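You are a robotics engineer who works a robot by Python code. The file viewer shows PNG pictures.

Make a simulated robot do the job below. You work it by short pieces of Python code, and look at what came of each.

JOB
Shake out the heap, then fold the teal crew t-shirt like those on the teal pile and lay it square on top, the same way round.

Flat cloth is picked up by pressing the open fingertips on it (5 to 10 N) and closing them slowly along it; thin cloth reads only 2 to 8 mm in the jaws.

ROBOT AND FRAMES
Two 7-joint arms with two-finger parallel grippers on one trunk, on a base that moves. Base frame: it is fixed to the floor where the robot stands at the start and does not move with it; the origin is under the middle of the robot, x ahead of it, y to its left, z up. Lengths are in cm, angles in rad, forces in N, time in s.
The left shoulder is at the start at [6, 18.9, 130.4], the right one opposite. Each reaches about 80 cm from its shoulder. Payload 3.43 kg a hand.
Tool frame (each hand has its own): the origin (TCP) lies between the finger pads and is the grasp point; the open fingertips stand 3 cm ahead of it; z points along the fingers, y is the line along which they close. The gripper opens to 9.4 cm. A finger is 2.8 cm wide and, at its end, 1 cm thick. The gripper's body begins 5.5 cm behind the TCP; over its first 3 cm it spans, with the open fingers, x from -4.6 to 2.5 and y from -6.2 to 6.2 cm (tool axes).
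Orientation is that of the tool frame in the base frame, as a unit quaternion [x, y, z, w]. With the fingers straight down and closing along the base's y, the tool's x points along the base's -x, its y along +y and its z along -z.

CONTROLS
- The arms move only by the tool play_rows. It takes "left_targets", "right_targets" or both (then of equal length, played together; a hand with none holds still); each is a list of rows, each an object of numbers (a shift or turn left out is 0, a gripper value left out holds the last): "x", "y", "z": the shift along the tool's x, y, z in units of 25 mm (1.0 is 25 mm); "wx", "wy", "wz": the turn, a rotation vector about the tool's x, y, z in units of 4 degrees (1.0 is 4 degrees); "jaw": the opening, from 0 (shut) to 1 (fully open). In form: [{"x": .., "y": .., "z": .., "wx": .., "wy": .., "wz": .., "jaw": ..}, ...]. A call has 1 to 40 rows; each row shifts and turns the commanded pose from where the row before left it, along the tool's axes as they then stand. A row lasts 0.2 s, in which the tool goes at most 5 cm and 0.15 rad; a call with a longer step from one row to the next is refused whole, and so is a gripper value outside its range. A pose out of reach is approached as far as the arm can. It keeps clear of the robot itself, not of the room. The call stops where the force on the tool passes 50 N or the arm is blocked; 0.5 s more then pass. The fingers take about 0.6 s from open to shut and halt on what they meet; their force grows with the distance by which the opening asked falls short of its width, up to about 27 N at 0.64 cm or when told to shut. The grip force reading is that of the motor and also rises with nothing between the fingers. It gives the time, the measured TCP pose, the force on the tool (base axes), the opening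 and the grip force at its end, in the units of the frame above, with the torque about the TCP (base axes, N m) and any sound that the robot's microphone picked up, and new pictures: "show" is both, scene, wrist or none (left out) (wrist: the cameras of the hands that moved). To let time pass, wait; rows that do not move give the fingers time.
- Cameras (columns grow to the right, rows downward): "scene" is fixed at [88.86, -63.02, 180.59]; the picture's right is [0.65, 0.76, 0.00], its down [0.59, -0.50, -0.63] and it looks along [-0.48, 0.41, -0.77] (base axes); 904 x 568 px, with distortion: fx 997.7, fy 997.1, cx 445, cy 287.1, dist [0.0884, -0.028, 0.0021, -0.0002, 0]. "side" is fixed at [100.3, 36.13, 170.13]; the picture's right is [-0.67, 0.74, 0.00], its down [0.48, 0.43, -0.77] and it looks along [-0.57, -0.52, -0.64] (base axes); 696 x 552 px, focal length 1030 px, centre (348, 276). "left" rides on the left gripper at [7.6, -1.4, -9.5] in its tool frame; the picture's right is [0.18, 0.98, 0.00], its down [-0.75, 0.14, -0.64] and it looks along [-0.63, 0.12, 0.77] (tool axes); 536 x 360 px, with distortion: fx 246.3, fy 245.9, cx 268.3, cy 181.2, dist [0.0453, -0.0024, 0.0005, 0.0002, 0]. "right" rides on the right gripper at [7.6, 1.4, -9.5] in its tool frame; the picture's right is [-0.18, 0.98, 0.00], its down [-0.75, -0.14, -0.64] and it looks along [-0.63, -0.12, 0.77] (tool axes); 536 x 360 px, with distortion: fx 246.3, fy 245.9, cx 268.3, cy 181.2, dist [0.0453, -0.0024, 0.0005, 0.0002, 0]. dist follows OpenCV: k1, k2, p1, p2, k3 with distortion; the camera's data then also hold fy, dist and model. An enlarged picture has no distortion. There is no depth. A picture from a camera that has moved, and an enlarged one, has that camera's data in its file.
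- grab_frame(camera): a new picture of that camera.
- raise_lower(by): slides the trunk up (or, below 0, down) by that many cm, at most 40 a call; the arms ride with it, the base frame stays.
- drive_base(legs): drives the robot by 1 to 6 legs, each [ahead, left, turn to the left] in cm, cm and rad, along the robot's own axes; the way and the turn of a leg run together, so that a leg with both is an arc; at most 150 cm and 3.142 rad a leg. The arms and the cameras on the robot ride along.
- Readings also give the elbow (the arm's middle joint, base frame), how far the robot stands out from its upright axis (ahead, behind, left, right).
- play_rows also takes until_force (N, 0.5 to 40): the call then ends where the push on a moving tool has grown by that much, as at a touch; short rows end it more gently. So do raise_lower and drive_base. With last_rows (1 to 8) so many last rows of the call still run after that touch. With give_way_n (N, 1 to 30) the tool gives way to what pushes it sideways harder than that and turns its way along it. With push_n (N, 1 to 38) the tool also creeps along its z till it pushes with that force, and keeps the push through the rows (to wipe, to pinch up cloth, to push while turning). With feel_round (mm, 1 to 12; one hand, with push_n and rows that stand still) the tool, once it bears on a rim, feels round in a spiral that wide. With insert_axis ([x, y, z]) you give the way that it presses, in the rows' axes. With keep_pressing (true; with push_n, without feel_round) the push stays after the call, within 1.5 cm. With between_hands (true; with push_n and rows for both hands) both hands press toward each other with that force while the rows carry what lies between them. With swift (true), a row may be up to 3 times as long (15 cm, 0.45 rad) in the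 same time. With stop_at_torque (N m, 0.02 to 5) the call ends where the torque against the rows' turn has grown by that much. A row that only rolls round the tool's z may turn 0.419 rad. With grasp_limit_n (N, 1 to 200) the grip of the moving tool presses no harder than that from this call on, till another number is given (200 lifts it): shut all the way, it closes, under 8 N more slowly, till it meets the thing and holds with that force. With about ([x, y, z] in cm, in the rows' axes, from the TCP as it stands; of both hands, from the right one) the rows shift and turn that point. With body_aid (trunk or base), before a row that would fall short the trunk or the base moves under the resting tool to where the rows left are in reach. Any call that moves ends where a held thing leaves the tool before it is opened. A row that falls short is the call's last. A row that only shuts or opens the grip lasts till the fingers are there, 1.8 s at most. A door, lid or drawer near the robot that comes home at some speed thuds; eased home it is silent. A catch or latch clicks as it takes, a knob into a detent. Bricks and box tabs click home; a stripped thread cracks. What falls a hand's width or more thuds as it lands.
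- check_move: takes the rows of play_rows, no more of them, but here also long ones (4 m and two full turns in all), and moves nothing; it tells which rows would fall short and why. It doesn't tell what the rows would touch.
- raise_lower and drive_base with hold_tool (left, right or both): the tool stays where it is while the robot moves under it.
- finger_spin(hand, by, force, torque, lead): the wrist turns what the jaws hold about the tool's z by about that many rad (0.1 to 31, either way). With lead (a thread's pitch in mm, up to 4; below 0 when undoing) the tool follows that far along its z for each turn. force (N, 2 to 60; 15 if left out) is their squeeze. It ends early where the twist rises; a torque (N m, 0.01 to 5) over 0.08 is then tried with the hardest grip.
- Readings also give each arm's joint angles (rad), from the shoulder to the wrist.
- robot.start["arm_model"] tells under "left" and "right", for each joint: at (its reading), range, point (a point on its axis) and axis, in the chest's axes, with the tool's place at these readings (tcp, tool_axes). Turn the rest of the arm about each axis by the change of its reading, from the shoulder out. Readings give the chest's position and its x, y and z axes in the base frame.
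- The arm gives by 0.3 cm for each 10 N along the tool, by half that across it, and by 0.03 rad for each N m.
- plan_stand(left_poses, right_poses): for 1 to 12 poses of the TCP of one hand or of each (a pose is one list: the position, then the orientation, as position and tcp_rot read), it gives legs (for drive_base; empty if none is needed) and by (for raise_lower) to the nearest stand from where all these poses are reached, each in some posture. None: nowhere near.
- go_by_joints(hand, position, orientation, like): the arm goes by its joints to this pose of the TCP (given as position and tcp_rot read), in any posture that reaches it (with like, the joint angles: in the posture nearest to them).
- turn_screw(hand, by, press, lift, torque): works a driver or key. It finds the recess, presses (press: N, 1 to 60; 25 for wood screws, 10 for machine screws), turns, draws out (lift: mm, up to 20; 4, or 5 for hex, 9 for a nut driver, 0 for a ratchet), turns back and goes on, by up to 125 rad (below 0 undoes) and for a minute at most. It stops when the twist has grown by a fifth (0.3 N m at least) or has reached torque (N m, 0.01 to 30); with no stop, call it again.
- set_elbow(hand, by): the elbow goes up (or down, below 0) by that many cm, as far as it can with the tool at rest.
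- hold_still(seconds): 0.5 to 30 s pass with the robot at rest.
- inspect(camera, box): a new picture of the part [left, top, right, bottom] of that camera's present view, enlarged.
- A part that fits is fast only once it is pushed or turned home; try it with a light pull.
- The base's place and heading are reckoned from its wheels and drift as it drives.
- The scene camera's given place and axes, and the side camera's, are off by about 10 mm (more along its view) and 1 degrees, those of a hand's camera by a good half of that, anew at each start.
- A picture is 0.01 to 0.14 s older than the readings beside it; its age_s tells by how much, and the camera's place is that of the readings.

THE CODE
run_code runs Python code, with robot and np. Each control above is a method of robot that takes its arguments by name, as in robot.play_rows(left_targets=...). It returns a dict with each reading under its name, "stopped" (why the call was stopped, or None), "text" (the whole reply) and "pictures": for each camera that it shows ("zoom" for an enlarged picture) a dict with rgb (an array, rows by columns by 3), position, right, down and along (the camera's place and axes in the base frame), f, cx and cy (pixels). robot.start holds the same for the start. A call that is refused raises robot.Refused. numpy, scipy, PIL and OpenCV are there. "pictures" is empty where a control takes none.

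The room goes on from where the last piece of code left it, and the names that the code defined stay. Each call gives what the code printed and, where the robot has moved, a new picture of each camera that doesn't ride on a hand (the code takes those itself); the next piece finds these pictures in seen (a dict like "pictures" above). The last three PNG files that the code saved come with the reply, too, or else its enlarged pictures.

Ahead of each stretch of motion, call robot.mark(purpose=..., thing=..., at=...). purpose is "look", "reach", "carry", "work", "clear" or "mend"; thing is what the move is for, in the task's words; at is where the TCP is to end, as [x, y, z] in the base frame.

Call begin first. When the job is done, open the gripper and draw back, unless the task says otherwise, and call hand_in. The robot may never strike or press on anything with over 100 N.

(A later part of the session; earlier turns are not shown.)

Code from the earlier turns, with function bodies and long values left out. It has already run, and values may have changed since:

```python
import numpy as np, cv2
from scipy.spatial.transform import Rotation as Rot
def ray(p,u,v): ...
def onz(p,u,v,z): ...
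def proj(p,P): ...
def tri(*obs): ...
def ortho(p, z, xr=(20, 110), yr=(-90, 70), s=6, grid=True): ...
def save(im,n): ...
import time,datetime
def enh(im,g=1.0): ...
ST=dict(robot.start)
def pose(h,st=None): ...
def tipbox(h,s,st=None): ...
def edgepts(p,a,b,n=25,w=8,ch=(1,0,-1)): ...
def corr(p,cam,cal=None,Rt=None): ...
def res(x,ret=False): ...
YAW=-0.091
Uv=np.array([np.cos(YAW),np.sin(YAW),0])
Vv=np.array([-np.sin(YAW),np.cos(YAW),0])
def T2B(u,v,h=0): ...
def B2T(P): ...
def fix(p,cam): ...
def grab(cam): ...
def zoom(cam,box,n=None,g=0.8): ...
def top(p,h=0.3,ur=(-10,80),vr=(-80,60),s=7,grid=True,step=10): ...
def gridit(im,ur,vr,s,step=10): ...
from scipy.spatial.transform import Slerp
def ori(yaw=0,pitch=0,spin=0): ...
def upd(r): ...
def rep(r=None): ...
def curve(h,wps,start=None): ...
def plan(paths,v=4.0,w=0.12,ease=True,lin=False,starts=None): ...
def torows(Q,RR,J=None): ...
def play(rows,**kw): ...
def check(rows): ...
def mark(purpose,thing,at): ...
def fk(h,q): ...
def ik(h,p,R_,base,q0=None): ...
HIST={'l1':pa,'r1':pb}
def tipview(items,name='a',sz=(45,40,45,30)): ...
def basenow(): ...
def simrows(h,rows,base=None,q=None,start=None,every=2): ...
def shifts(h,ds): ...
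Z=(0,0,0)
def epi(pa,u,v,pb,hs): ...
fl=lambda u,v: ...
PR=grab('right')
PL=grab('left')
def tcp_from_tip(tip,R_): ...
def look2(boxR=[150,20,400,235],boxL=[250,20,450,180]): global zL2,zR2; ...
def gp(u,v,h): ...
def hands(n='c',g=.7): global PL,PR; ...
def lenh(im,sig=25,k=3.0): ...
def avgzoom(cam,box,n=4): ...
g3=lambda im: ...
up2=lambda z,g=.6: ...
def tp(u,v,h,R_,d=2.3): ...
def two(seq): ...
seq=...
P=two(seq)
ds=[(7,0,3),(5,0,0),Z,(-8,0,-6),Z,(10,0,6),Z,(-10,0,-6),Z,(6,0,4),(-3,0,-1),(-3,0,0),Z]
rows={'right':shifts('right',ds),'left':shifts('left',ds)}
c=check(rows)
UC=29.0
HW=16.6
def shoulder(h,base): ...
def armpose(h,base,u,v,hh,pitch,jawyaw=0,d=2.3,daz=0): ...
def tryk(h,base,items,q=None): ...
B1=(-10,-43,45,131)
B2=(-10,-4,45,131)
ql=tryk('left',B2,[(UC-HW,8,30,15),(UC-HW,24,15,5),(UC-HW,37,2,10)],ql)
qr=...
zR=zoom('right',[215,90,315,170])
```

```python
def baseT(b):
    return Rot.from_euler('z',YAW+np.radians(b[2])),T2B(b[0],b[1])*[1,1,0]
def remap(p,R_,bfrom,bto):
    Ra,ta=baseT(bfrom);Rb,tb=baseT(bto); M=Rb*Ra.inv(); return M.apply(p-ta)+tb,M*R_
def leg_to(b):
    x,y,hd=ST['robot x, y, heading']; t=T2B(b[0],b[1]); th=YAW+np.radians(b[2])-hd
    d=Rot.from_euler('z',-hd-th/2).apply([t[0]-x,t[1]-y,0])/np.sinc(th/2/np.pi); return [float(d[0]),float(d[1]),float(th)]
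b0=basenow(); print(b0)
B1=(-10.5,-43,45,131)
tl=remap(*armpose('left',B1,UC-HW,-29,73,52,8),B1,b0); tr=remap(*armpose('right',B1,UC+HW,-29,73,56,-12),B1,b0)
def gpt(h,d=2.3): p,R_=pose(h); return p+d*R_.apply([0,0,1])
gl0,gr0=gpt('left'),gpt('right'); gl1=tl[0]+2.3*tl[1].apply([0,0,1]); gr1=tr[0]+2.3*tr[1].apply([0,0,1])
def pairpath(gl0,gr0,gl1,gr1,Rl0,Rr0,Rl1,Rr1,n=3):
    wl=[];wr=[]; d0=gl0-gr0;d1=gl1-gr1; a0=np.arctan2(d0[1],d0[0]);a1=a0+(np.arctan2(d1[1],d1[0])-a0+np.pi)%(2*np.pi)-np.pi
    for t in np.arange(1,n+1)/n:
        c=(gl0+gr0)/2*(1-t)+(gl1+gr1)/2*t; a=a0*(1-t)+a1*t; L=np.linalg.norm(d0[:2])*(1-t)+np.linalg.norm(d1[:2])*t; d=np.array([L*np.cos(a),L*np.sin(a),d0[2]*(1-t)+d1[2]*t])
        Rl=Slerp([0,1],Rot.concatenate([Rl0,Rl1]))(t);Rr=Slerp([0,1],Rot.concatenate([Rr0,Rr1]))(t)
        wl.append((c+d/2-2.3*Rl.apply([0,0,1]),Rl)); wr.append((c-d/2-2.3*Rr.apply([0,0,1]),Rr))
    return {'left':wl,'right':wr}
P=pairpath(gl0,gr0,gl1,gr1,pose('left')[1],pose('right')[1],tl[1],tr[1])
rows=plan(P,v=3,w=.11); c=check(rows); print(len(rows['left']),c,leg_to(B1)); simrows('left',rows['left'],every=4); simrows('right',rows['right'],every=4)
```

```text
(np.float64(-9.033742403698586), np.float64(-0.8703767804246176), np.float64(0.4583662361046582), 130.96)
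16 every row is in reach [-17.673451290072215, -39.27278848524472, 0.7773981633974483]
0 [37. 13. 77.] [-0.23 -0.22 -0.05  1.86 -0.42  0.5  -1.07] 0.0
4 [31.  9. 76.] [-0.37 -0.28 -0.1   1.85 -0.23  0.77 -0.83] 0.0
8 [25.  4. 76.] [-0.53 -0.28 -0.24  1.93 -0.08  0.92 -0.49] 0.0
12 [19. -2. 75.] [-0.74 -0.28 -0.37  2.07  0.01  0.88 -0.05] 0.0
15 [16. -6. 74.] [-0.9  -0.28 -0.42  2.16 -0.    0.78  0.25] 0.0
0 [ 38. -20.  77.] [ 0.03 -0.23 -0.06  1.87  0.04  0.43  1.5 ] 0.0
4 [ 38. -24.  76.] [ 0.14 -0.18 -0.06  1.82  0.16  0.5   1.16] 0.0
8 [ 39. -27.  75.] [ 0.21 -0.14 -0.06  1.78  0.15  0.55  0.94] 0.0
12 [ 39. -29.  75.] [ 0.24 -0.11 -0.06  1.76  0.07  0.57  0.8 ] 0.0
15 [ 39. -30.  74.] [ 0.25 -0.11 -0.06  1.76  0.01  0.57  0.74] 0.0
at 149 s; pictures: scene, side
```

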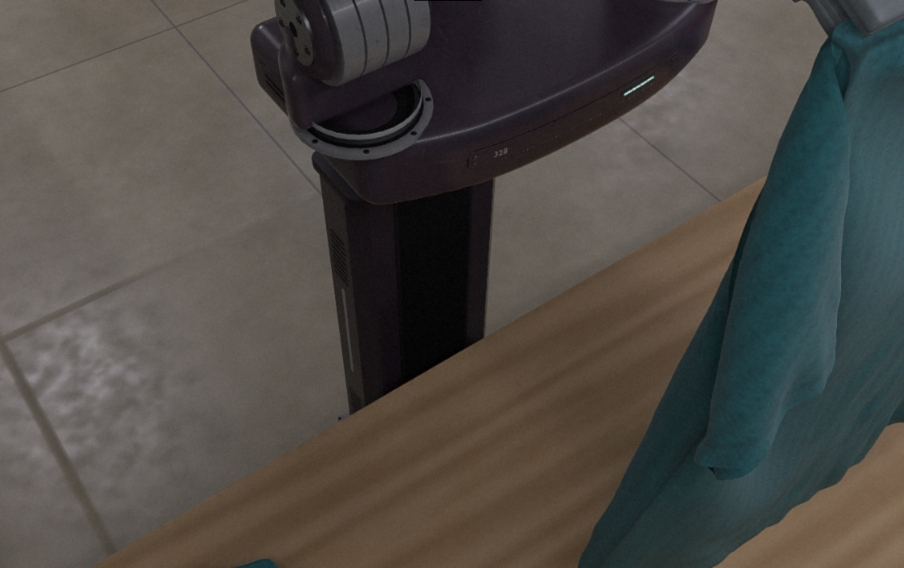

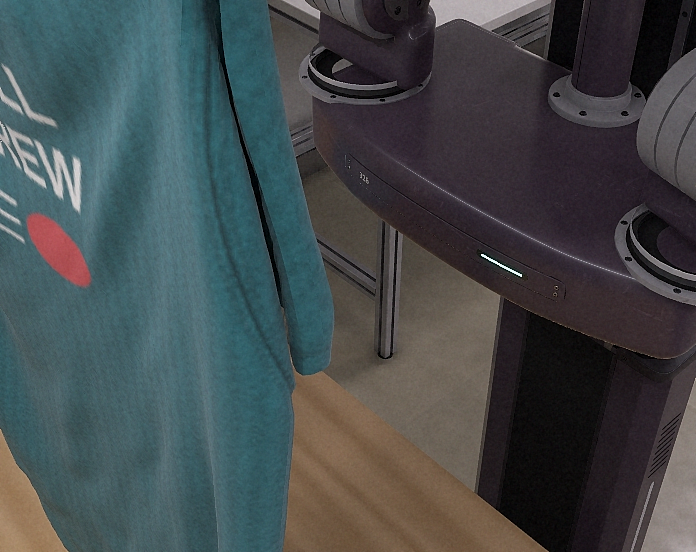

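```python
mark('carry','teal crew t-shirt (to lay it flat)',T2B(UC+HW,-29,74))
r=play(rows); rep(r)
if not r['stopped']:
    r=upd(robot.drive_base(legs=[leg_to(B1)])); rep(r); print(basenow(),B2T(gpt('left')),B2T(gpt('right')))
    time.sleep(1.5); hands()
```

```text
stopped: None | sound: []
left T [15.2 -5.5 74.6] z [ 0.44 -0.65 -0.61] y [ 0.72  0.67 -0.19] F [1.4, -1.1, -0.8] w 0.31 g 27.7 q [-0.908, -0.326, -0.346, 2.101, -0.023, 0.801, 0.272]
right T [ 38.1 -29.8  74.6] z [ 0.79 -0.27 -0.56] y [0.6  0.57 0.57] F [-0.5, 1.2, 0.4] w 0.23 g 20.4 q [0.241, -0.115, -0.049, 1.724, 0.009, 0.604, 0.744]
t 153.2 base [27.7, -3.55, -0.083] chest [27.44, -3.34, 130.35]
stopped: None | sound: []
left T [  9.4 -29.   74.6] z [ 0.78 -0.14 -0.61] y [ 0.03  0.98 -0.19] F [1.7, -0.1, -0.8] w 0.31 g 27.2 q [-0.906, -0.326, -0.346, 2.101, -0.021, 0.801, 0.269]
right T [ 42.8 -29.6  74.6] z [ 0.74  0.38 -0.56] y [0.01 0.82 0.57] F [-1.0, 0.0, 0.3] w 0.23 g 19.9 q [0.239, -0.115, -0.049, 1.724, 0.007, 0.604, 0.747]
t 156.1 base [21.76, -45.87, 0.709] chest [21.95, -45.73, 130.35]
(np.float64(-11.335132364151146), np.float64(-43.54609123548592), np.float64(45.83662361046586), 130.35) [ 11.215 -29.196  73.204] [ 44.405 -28.563  73.307]
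at 158 s; pictures: scene, side, c.png
```

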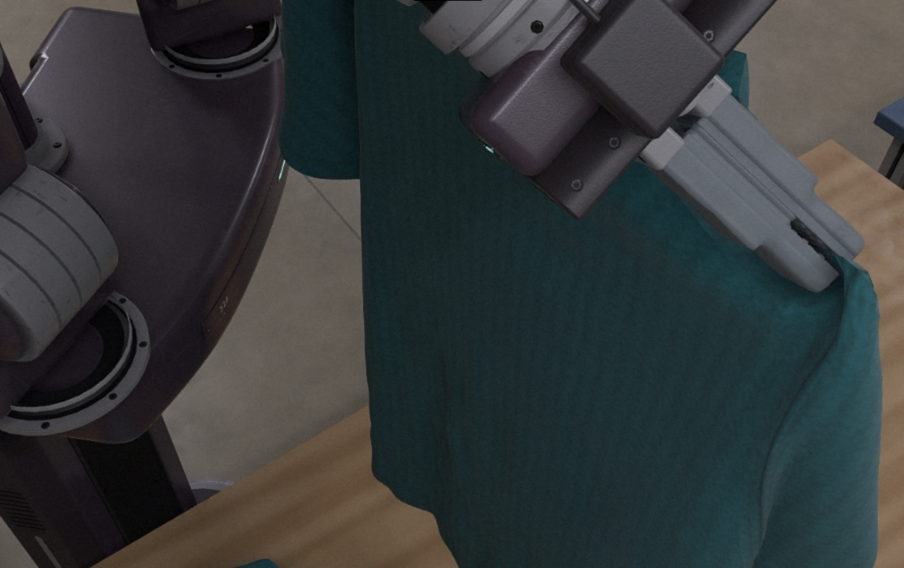

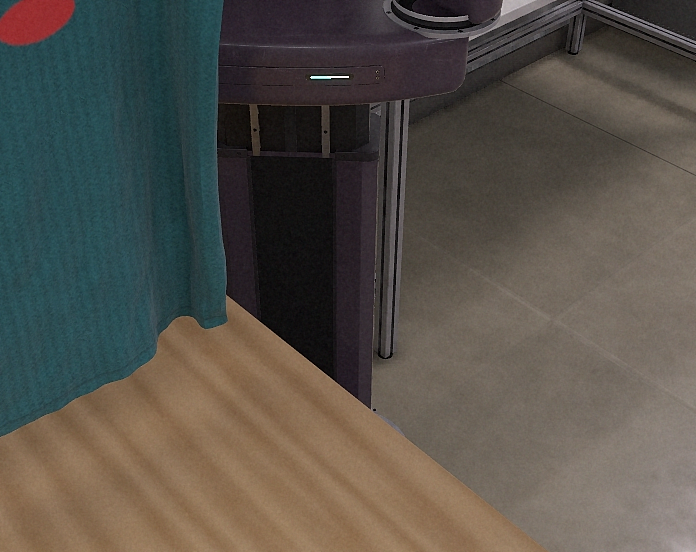

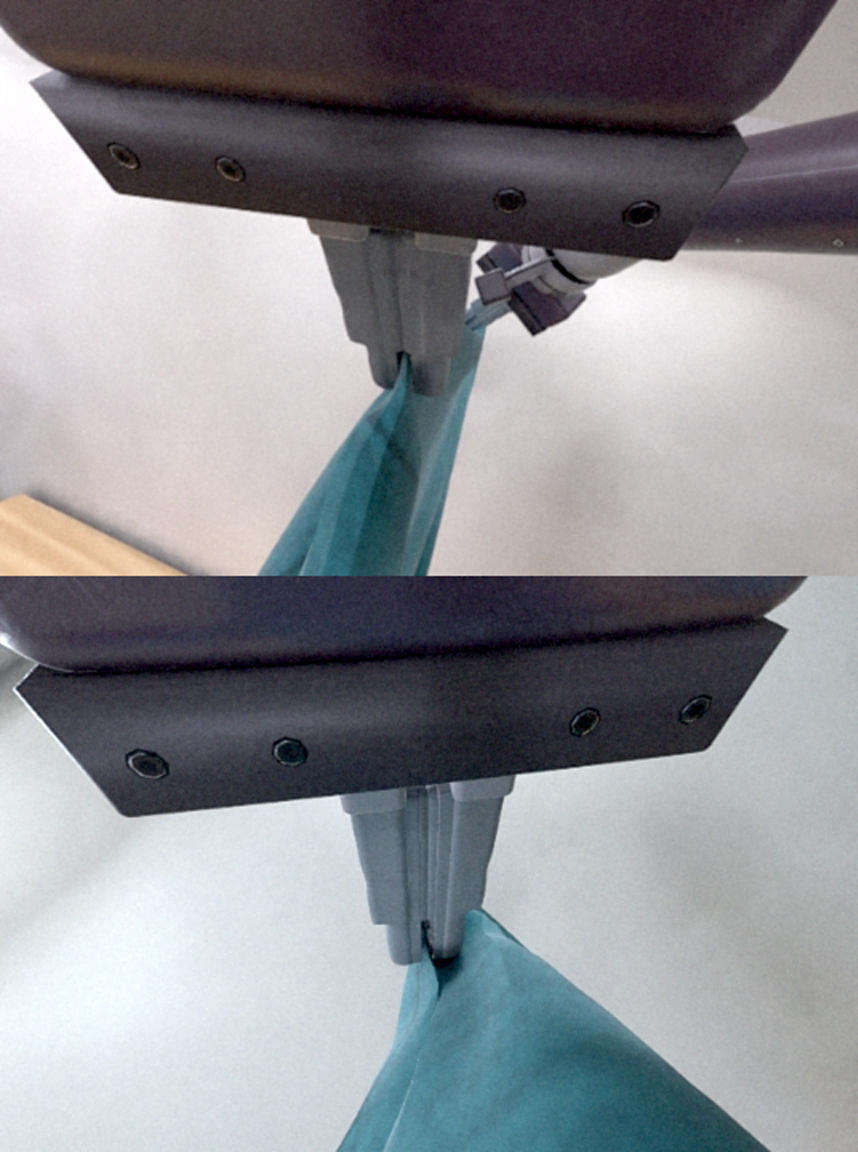

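```python
S=grab('side');SC=grab('scene')
for a,b in(((226,323),(375,474)),((207,328),(375,474)),((185,316),(432,511))):
    X,e=tri((S,*a),(SC,*b)); print(B2T(X).round(1),e)
for uv in((150,362),(60,405),(0,436)):
    o,d=ray(S,*uv); t=(-28-B2T(o)[1])/(d@Vv); print(B2T(o+d*t).round(1))
for uv in((285,165),(358,178)):
    o,d=ray(SC,*uv)
    print([B2T(o+d*(vv-B2T(o)[1])/(d@Vv)).round(1) for vv in(-33,-29,-25)])
```

```text
[  9.7 -29.6   7.1] [1.65, 1.65]
[ 11.2 -30.    7.9] [0.66, 0.66]
[ 17.3 -28.3  12.6] [3.05, 3.05]
[ 19.5 -28.   10. ]
[ 30.5 -28.   11.1]
[ 37.1 -28.   11.5]
[array([  9.2, -33. ,  51.1]), array([ -0.4, -29. ,  41.3]), array([-10. , -25. ,  31.4])]
[array([ 19.7, -33. ,  58.4]), array([ 12.2, -29. ,  50. ]), array([  4.7, -25. ,  41.6])]
at 161 s; pictures: none, as the robot has not moved
```

```python
def laywps(base,items,hw=HW):
    wl=[armpose('left',base,UC-hw,v,H,pl_,jl) for v,H,pl_,pr_,jl,jr in items]; wr=[armpose('right',base,UC+hw,v,H,pr_,jr) for v,H,pl_,pr_,jl,jr in items]
    return {'left':wl,'right':wr}
b=basenow()
P=laywps(b,[(-30,65,42,45,8,-10),(-25,60.5,34,40,6,-8),(-12,50,20,32,3,-4),(2,37,8,34,0,0)])
rows=plan(P,v=3,w=.11); c=check(rows); print(len(rows['left']),c); simrows('left',rows['left'],every=4); simrows('right',rows['right'],every=4)
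if 'every row' in c:
    mark('work','lay the t-shirt flat, face down',P['right'][-1][0])
    r=play(rows); rep(r); hands()
```

```text
19 every row is in reach
0 [ 10. -29.  73.] [-0.92 -0.28 -0.4   2.15 -0.03  0.79  0.28] 0.0
4 [ 11. -27.  64.] [-0.85 -0.19 -0.31  2.24 -0.01  0.76  0.17] 0.0
8 [ 11. -18.  57.] [-0.54 -0.05 -0.24  2.25  0.05  0.73 -0.22] 0.0
12 [12. -9. 50.] [-0.31  0.18 -0.16  2.17  0.03  0.66 -0.46] 0.0
16 [12. -1. 42.] [-0.14  0.47 -0.11  1.97  0.02  0.63 -0.67] 0.0
18 [12.  2. 39.] [-0.1   0.57 -0.11  1.89 -0.    0.65 -0.7 ] 0.0
0 [ 43. -30.  73.] [ 0.26 -0.11 -0.04  1.74  0.03  0.6   0.71] 0.0
4 [ 44. -28.  64.] [0.24 0.01 0.03 1.76 0.02 0.61 0.7 ] 0.0
8 [ 45. -19.  57.] [ 0.08  0.26  0.07  1.6  -0.02  0.59  0.84] 0.0
12 [ 45. -10.  49.] [-0.03  0.55  0.07  1.37 -0.    0.58  0.89] 0.0
16 [45. -1. 41.] [-0.12  0.87  0.06  1.11  0.    0.52  0.94] 0.0
18 [45.  1. 39.] [-0.14  0.98  0.03  1.    0.    0.53  0.94] 0.0
stopped: None | sound: []
left T [12.3  1.6 39.2] z [ 0.11  0.08 -0.99] y [0.08 0.99 0.09] F [0.9, -0.3, -0.3] w 0.31 g 26.7 q [-0.094, 0.497, 0.017, 1.843, -0.002, 0.642, -0.7]
right T [44.9  0.8 38.9] z [ 0.36  0.42 -0.83] y [0.   0.89 0.45] F [-0.6, 0.2, 0.0] w 0.23 g 19.6 q [-0.15, 0.955, 0.068, 1.004, 0.0, 0.522, 0.949]
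t 165.0 base [21.75, -45.87, 0.709] chest [22.23, -45.74, 130.36]
at 166 s; pictures: scene, side, c.png
```

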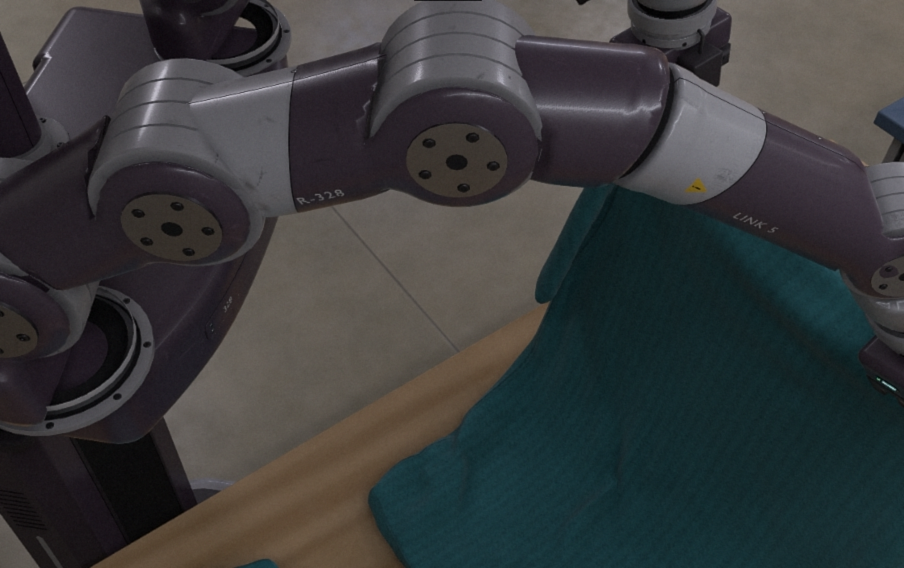

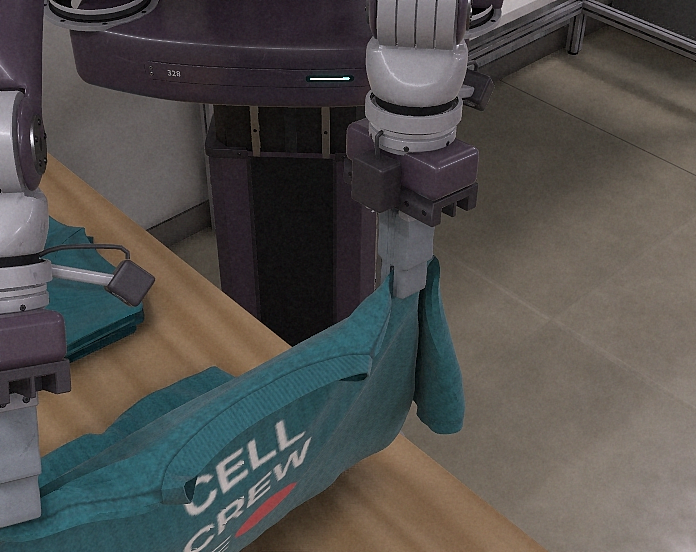

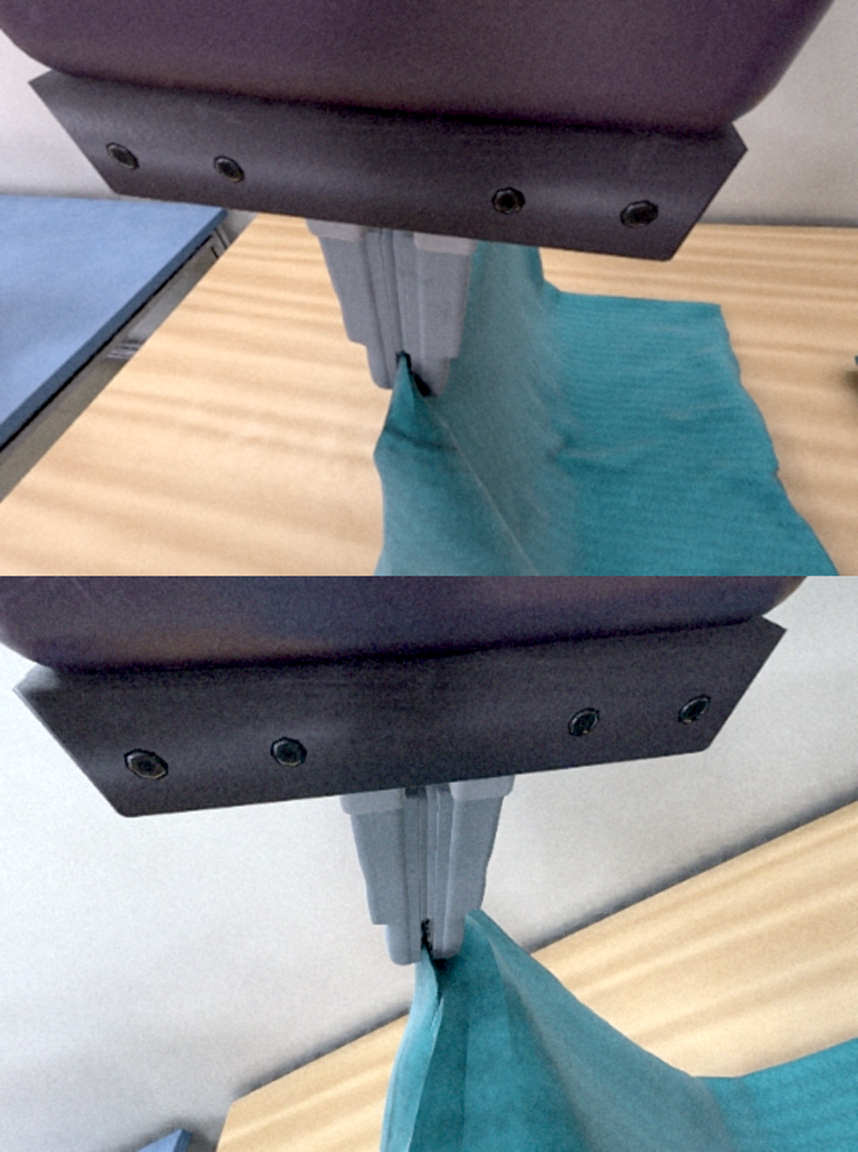

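```python
B2=(-10.5,-12,45.8,130.4)
for h in('left','right'): print(ik(h,*pose(h),B2,ST[h+'_joint angles']))
lg=leg_to(B2); print(lg)
r=upd(robot.drive_base(legs=[lg],hold_tool='both')); rep(r); print(basenow(),B2T(gpt('left')),B2T(gpt('right')))
hands()
```

```text
(array([-0.985,  0.225,  0.123,  2.177, -0.212,  0.54 ,  0.364]), 8.315396190169163e-05)
(array([ 0.421, -0.168,  1.101,  1.431,  0.88 ,  0.402, -0.378]), 0.0005049000718122869)
[23.44775020028104, 21.362828364675757, -0.0006392025865969986]
stopped: None | sound: []
left T [12.1  2.1 39.2] z [ 0.11  0.07 -0.99] y [0.08 0.99 0.08] F [1.0, -0.2, -0.7] w 0.31 g 27.1 q [-0.983, 0.225, 0.089, 2.22, -0.208, 0.527, 0.365]
right T [44.8  1.3 38.9] z [ 0.37  0.42 -0.83] y [0.   0.89 0.45] F [-0.2, 0.1, 0.3] w 0.23 g 20.1 q [0.41, -0.079, 0.909, 1.602, 1.023, 0.354, -0.525]
t 175.8 base [25.93, -14.2, 0.707] chest [25.97, -13.96, 130.4]
(np.float64(-10.21884718436971), np.float64(-11.542228852995267), np.float64(45.72203205143969), 130.4) [12.349  2.338 36.951] [45.542  2.332 36.982]
at 176 s; pictures: scene, side, c.png
```

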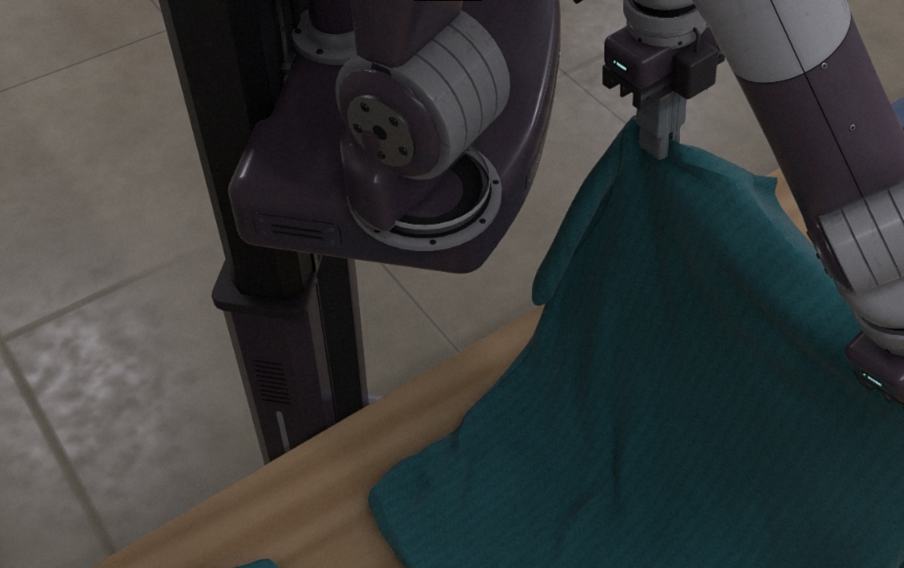

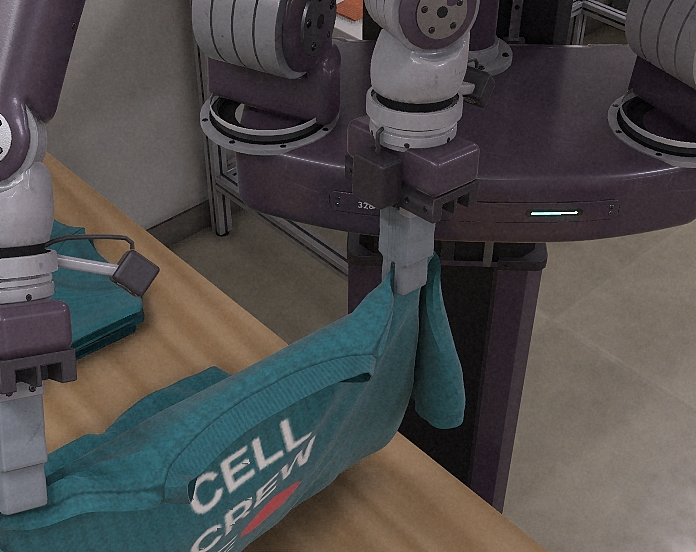

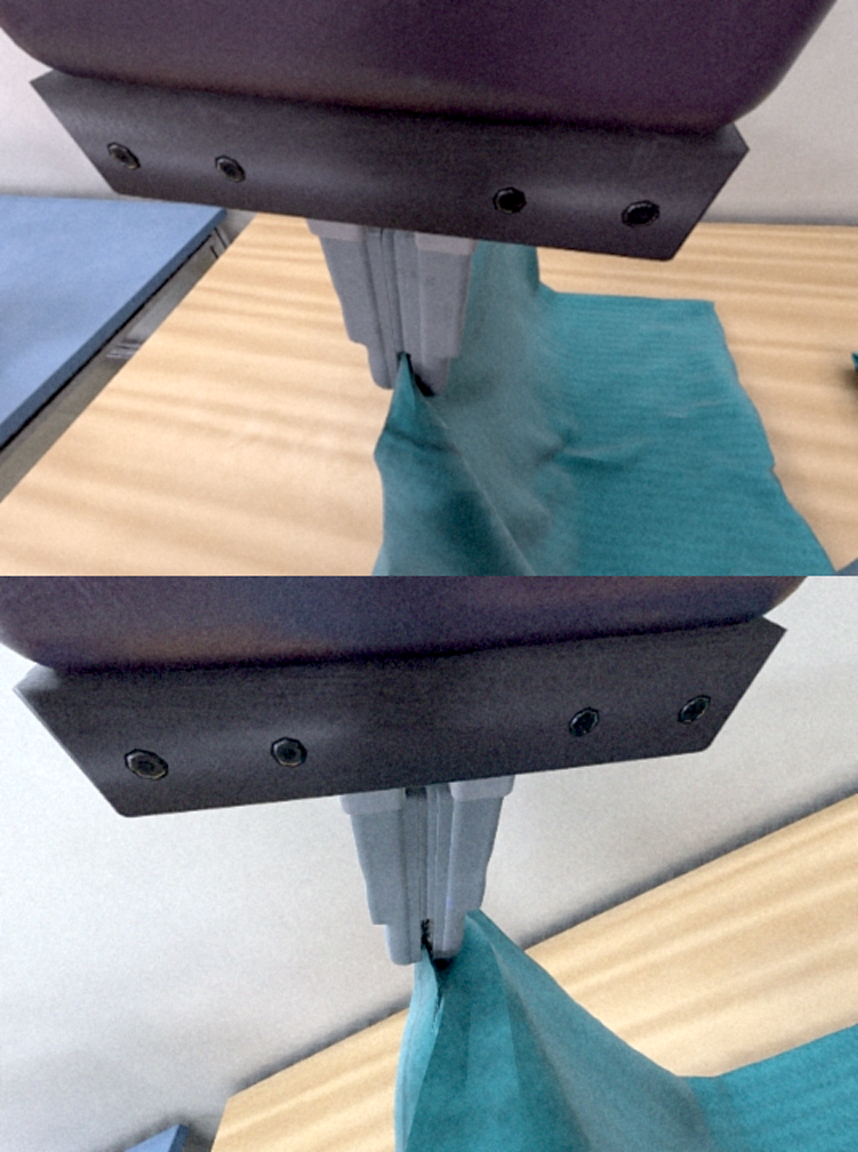

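```python
b=basenow()
P=laywps(b,[(12,28,2,20,0,0),(21,19,0,22,0,0),(28.5,10,3,31,0,0)])
rows=plan(P,v=2.6,w=.11); c=check(rows); print(len(rows['left']),c); simrows('left',rows['left'],every=4); simrows('right',rows['right'],every=4)
def tops(ps,n='a',h=0.4,ur=(-5,65),vr=(-45,55),s=7,step=5,cols=2):
    ims=[gridit(enh(top(p,h,ur,vr,s,False),.7),ur,vr,s,step) for p in ps]
    save(np.vstack([np.hstack(ims[i:i+cols]) for i in range(0,len(ims),cols)]),n)
if 'every row' in c:
    mark('work','lay the t-shirt flat, face down',P['right'][-1][0])
    r=play(rows); rep(r); hands(); S=grab('side');SC=grab('scene'); tops([PL,PR,SC,S])
```

```text
17 every row is in reach
0 [12.  3. 39.] [-0.96  0.24  0.1   2.22 -0.19  0.51  0.33] 0.0
4 [12. 10. 32.] [-0.69  0.4   0.17  2.18 -0.06  0.34 -0.05] 0.0
8 [12. 17. 26.] [-0.47  0.62  0.22  2.05  0.01  0.24 -0.34] 0.0
12 [12. 24. 18.] [-0.3   0.86  0.24  1.85 -0.01  0.17 -0.49] 0.0
16 [12. 28. 12.] [-0.18  1.07  0.24  1.67 -0.01  0.12 -0.61] 0.0
0 [45.  2. 38.] [ 0.39 -0.03  0.89  1.59  1.    0.33 -0.49] 0.0
4 [45.  9. 32.] [0.16 0.49 0.41 1.66 0.29 0.2  0.37] 0.0
8 [45. 16. 26.] [0.03 0.79 0.35 1.4  0.   0.23 0.77] 0.0
12 [45. 23. 18.] [-0.06  1.09  0.3   1.13  0.02  0.18  0.83] 0.0
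16 [45. 28. 12.] [-0.11  1.39  0.23  0.87  0.02  0.11  0.89] 0.0
stopped: None | sound: []
left T [12.3 28.6 12.3] z [ 0.04  0.03 -1.  ] y [0.09 1.   0.03] F [0.8, -0.5, -0.3] w 0.31 g 27.0 q [-0.183, 1.044, 0.271, 1.662, -0.016, 0.113, -0.599]
right T [44.8 27.6 11.9] z [ 0.35  0.37 -0.86] y [0.02 0.92 0.4 ] F [-0.5, -0.1, 0.3] w 0.23 g 20.2 q [-0.112, 1.412, 0.134, 0.976, -0.009, 0.082, 0.916]
t 180.7 base [25.93, -14.22, 0.707] chest [26.11, -13.74, 130.4]
at 181 s; pictures: scene, side, c.png, a.png
```

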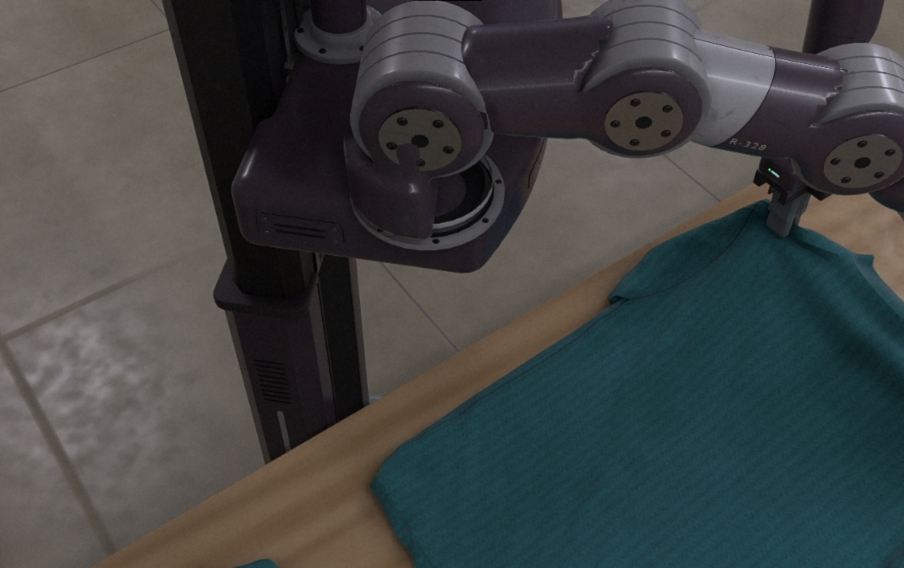

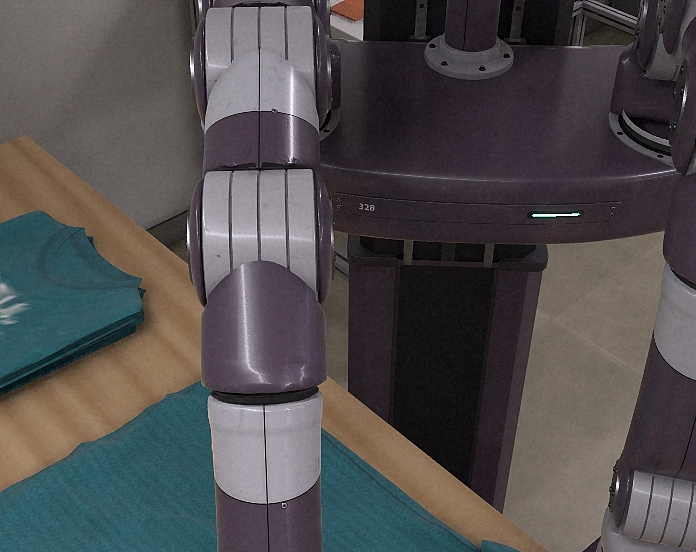

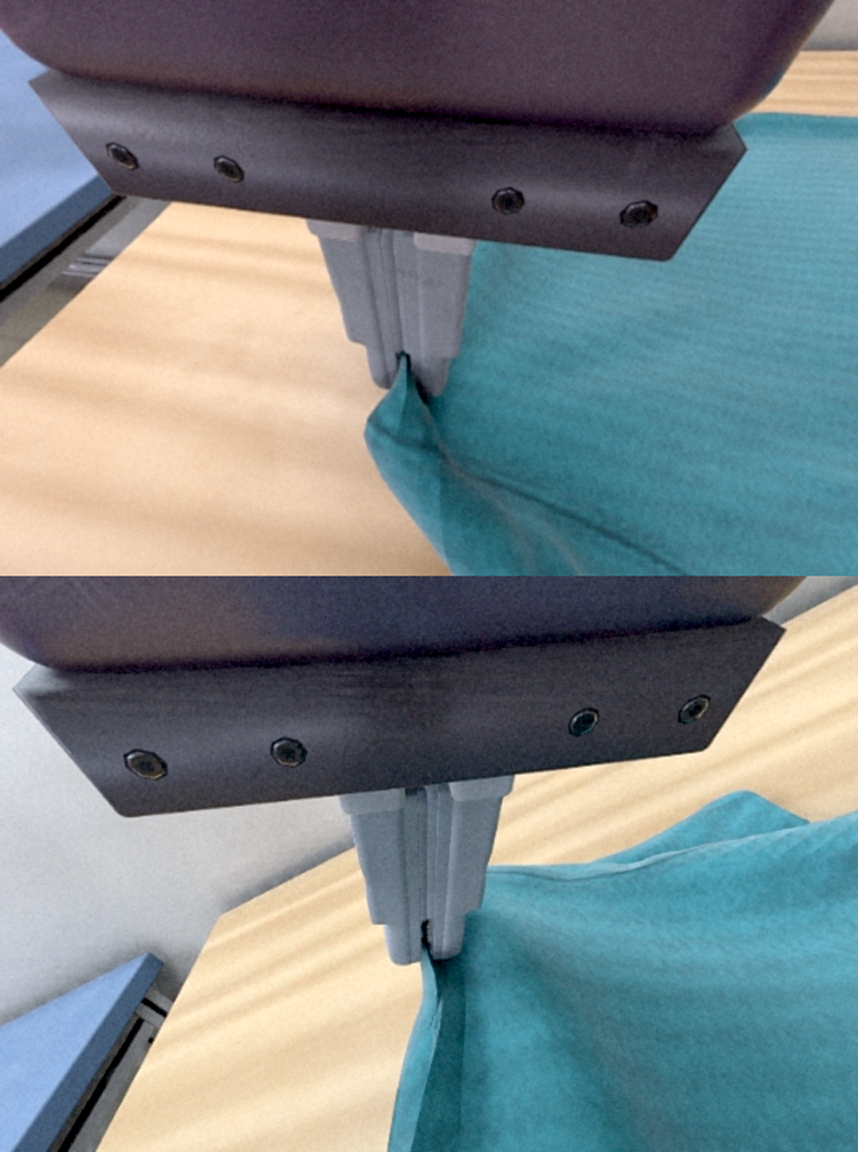

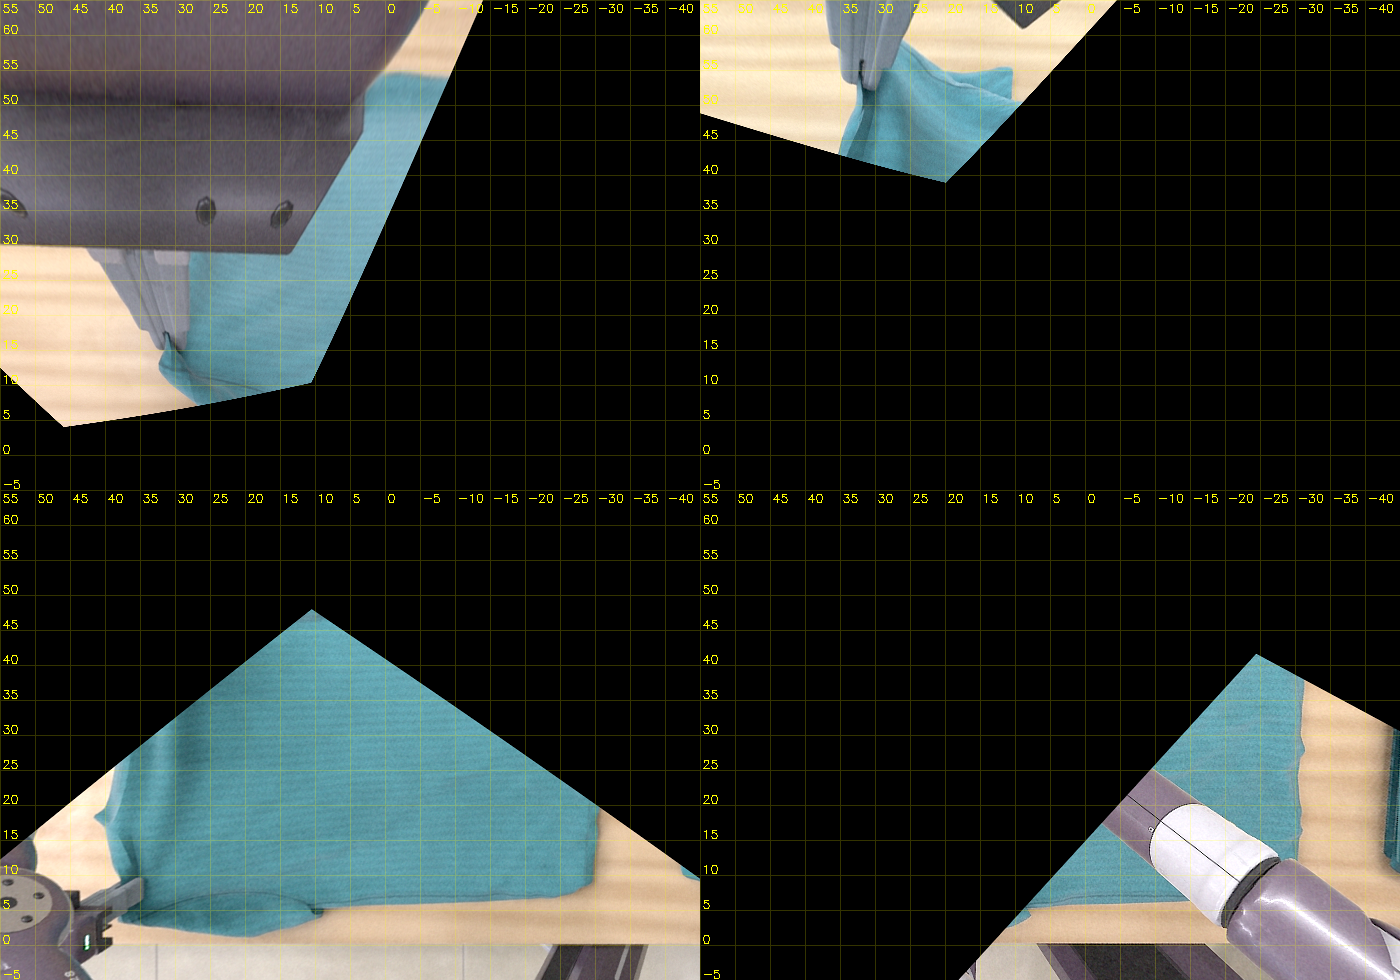

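```python
b=basenow()
P=laywps(b,[(31.7,6.5,5,38,0,0),(33,3.0,6,42,0,0)])
rows=plan(P,v=2,w=.1); c=check(rows); print(len(rows['left']),c); simrows('right',rows['right'],every=2)
if 'every row' in c:
    mark('work','lay the t-shirt flat, face down',P['right'][-1][0])
    r=play(rows); rep(r); hands()
```

```text
6 every row is in reach
0 [45. 28. 11.] [-0.12  1.45  0.12  0.94  0.01  0.07  0.9 ] 0.0
2 [45. 30.  9.] [-0.14  1.59  0.16  0.73  0.09  0.02  0.85] 0.0
4 [45. 32.  5.] [-0.15  1.82  0.05  0.54  0.09  0.02  0.86] 0.0
5 [45. 32.  5.] [-0.15  1.89  0.    0.49  0.08  0.03  0.87] 0.0
stopped: None | sound: []
left T [12.2 32.8  5.4] z [ 0.08  0.06 -0.99] y [0.09 0.99 0.07] F [0.9, -0.6, 0.0] w 0.31 g 27.0 q [-0.099, 1.281, 0.255, 1.431, -0.028, 0.068, -0.668]
right T [44.8 31.7  4.8] z [ 0.44  0.51 -0.74] y [-0.05  0.84  0.54] F [-0.6, 0.0, 0.7] w 0.23 g 20.2 q [-0.152, 1.859, 0.026, 0.503, -0.054, 0.017, 1.002]
t 183.4 base [25.93, -14.22, 0.707] chest [26.1, -13.74, 130.39]
at 183 s; pictures: scene, side, c.png
```

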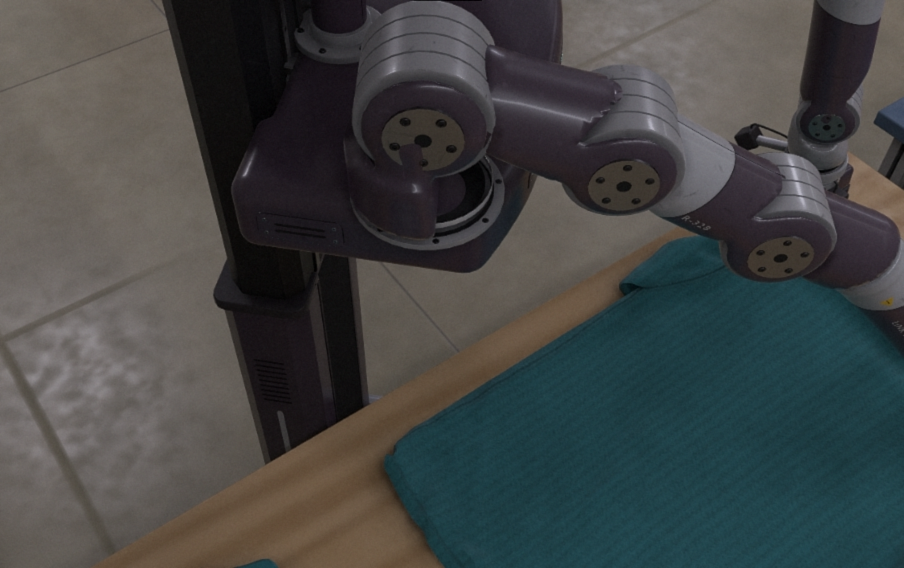

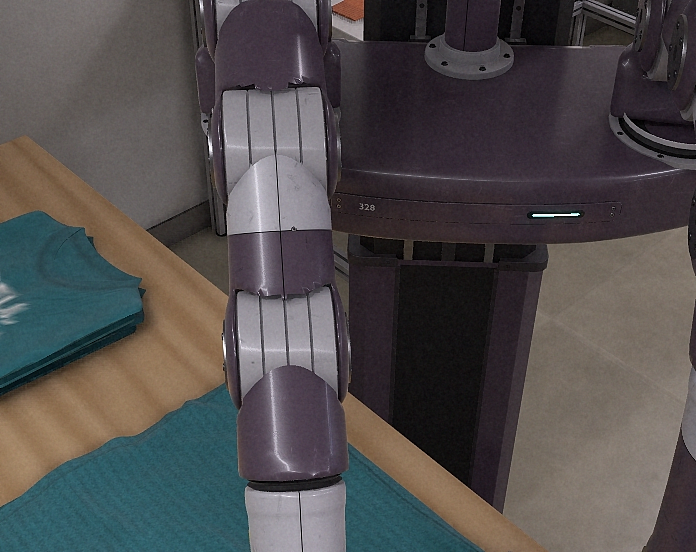

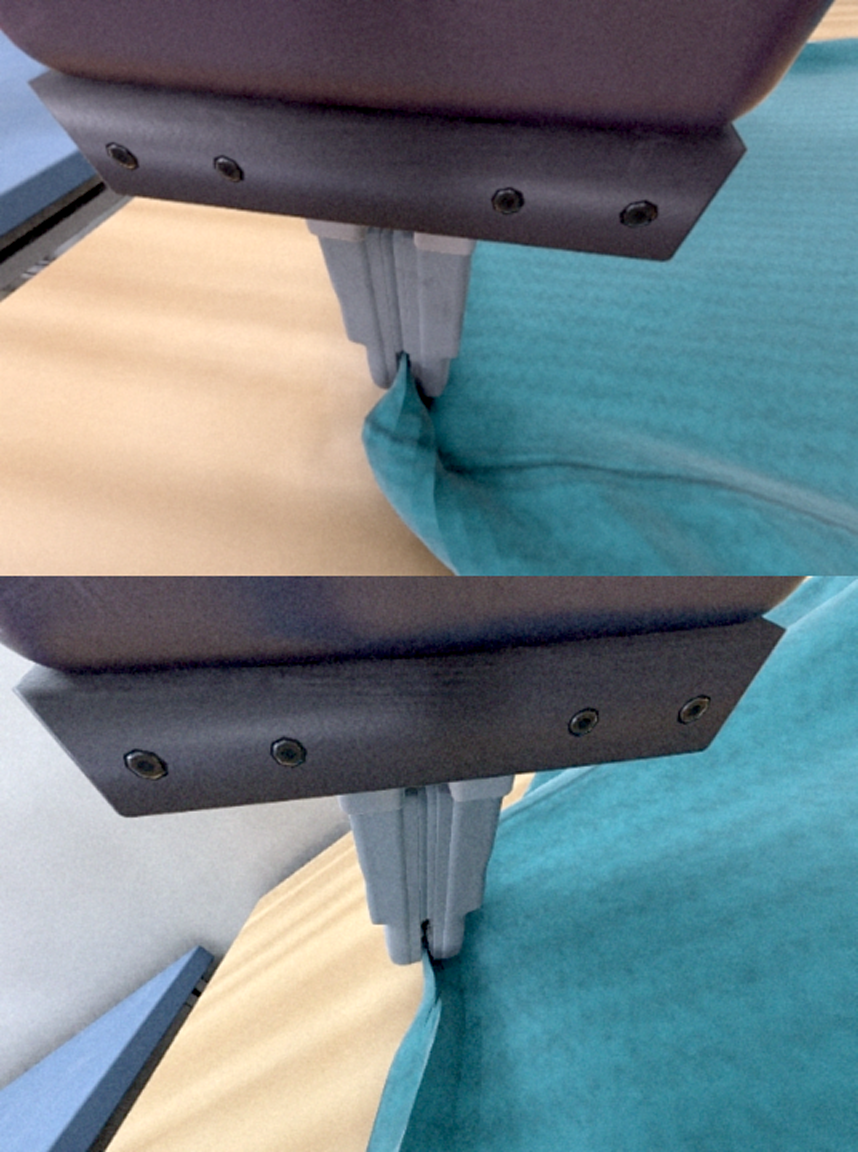

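```python
pL,RL=pose('left');pR,RR=pose('right'); b=basenow()
B3=(-8,2,0,130.4)
tl=remap(T2B(24,21,40),ori(0,0),B3,b); tr=remap(T2B(24,-17,40),ori(0,0),B3,b)
mark('clear','teal crew t-shirt (shoulders)',pR+[0,0,10])
r=play({'left':[{'jaw':.2},{'jaw':.35}],'right':[{'jaw':.2},{'jaw':.35}]})
wl=[(pL+[0,0,8]+1.0*Vv,RL,.5),(tl[0],tl[1],.75)]; wr=[(pR-5*RR.apply([0,0,1])+[0,0,5]+2*Vv,RR,.5),(tr[0],tr[1],.75)]
rows=plan({'left':wl,'right':wr},v=4,w=.12); c=check(rows); print(len(rows['left']),c)
if 'every row' in c:
    r=play(rows); rep(r); hands('b'); HIST['flat45']=(PL,PR)
    mark('reach','teal crew t-shirt (far side)',T2B(24,-17,40))
    r=upd(robot.drive_base(legs=[leg_to(B3)])); rep(r); print(basenow())
    hands(); S=grab('side');SC=grab('scene'); tops([PL,PR,SC,S]); HIST['flat']=(PL,PR,SC,S)
```

```text
16 right hand would fall short: row 8, 9, 10, 12 (row 8: joint 7 at its end (1 is at the shoulder); short by 2.2 cm and 0.052 rad; another posture of the arm reaches the last pose; with body_aid the robot looks for a place from which the rows are in reach)
at 185 s; pictures: scene, side
```

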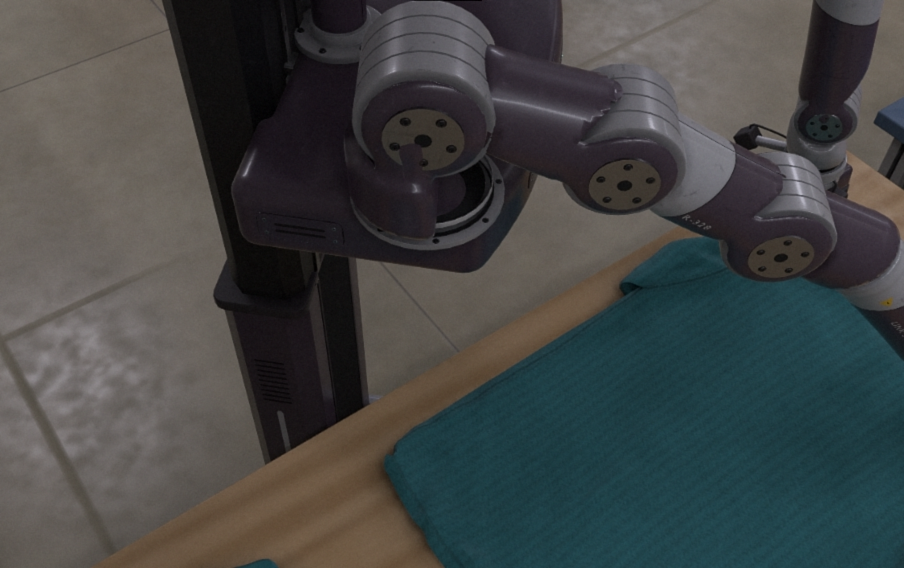

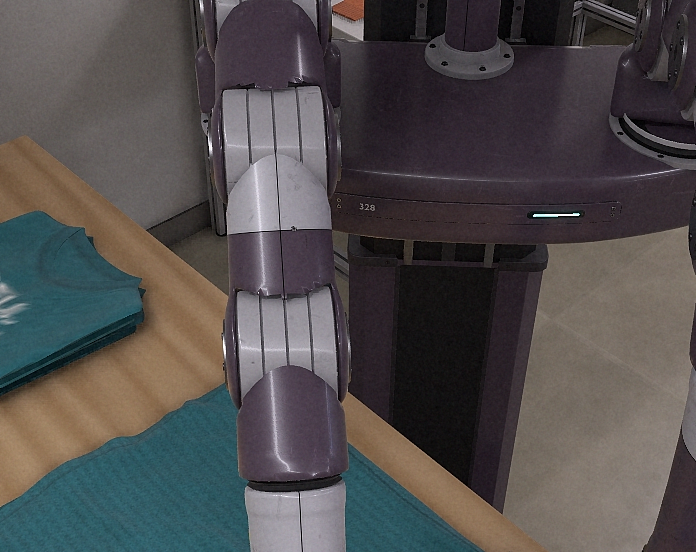

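```python
wl=[(pL+[0,0,8]+1.0*Vv,RL,.5),((pL+tl[0])/2+[0,0,6],Slerp([0,1],Rot.concatenate([RL,tl[1]]))(.5)),(tl[0],tl[1],.75)]
m=armpose('right',b,38,22,24,14,15)
wr=[(pR+[0,0,8]-.5*Uv,armpose('right',b,45,33,10,36)[1],.5),m,(tr[0],tr[1],.75)]
rows=plan({'left':wl,'right':wr},v=4,w=.12); c=check(rows); print(len(rows['left']),c)
if 'every row' in c:
    r=play(rows); rep(r); hands('b'); HIST['flat45']=(PL,PR)
    mark('reach','teal crew t-shirt (far side)',T2B(24,-17,40))
    r=upd(robot.drive_base(legs=[leg_to(B3)])); rep(r); print(basenow())
    hands(); S=grab('side');SC=grab('scene'); tops([PL,PR,SC,S]); HIST['flat']=(PL,PR,SC,S)
```

```text
16 every row is in reach
stopped: None | sound: []
left T [-1.4 25.  40.1] z [-0.   -0.01 -1.  ] y [-0.65  0.76 -0.  ] F [-0.2, 0.0, -0.1] w 7.1 g 0.1 q [0.01, 0.077, 0.148, 2.307, 0.005, 0.614, -0.019]
right T [25.8 -1.7 40.1] z [ 0.  0. -1.] y [-0.65  0.76 -0.  ] F [-0.1, 0.0, -0.1] w 6.94 g 0.1 q [0.003, -0.037, 0.333, 2.21, -0.002, 0.632, 0.0]
t 188.9 base [25.93, -14.22, 0.707] chest [25.89, -13.91, 130.38]
stopped: None | sound: []
left T [24.8 20.9 40.1] z [-0.01 -0.   -1.  ] y [ 0.12  0.99 -0.  ] F [0.2, -0.2, 0.2] w 7.1 g 0.1 q [0.01, 0.077, 0.15, 2.307, 0.005, 0.613, -0.019]
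right T [ 23.9 -17.2  40.1] z [ 0. -0. -1.] y [ 0.12  0.99 -0.  ] F [-0.1, 0.2, -0.3] w 6.94 g 0.1 q [0.003, -0.037, 0.333, 2.211, -0.002, 0.632, 0.0]
t 191.7 base [29.63, -0.34, -0.115] chest [29.52, -0.14, 130.38]
(np.float64(-7.939420812121565), np.float64(2.543193235586234), np.float64(-1.375098708313976), 130.38)
at 192 s; pictures: scene, side, b.png, c.png, a.png
```

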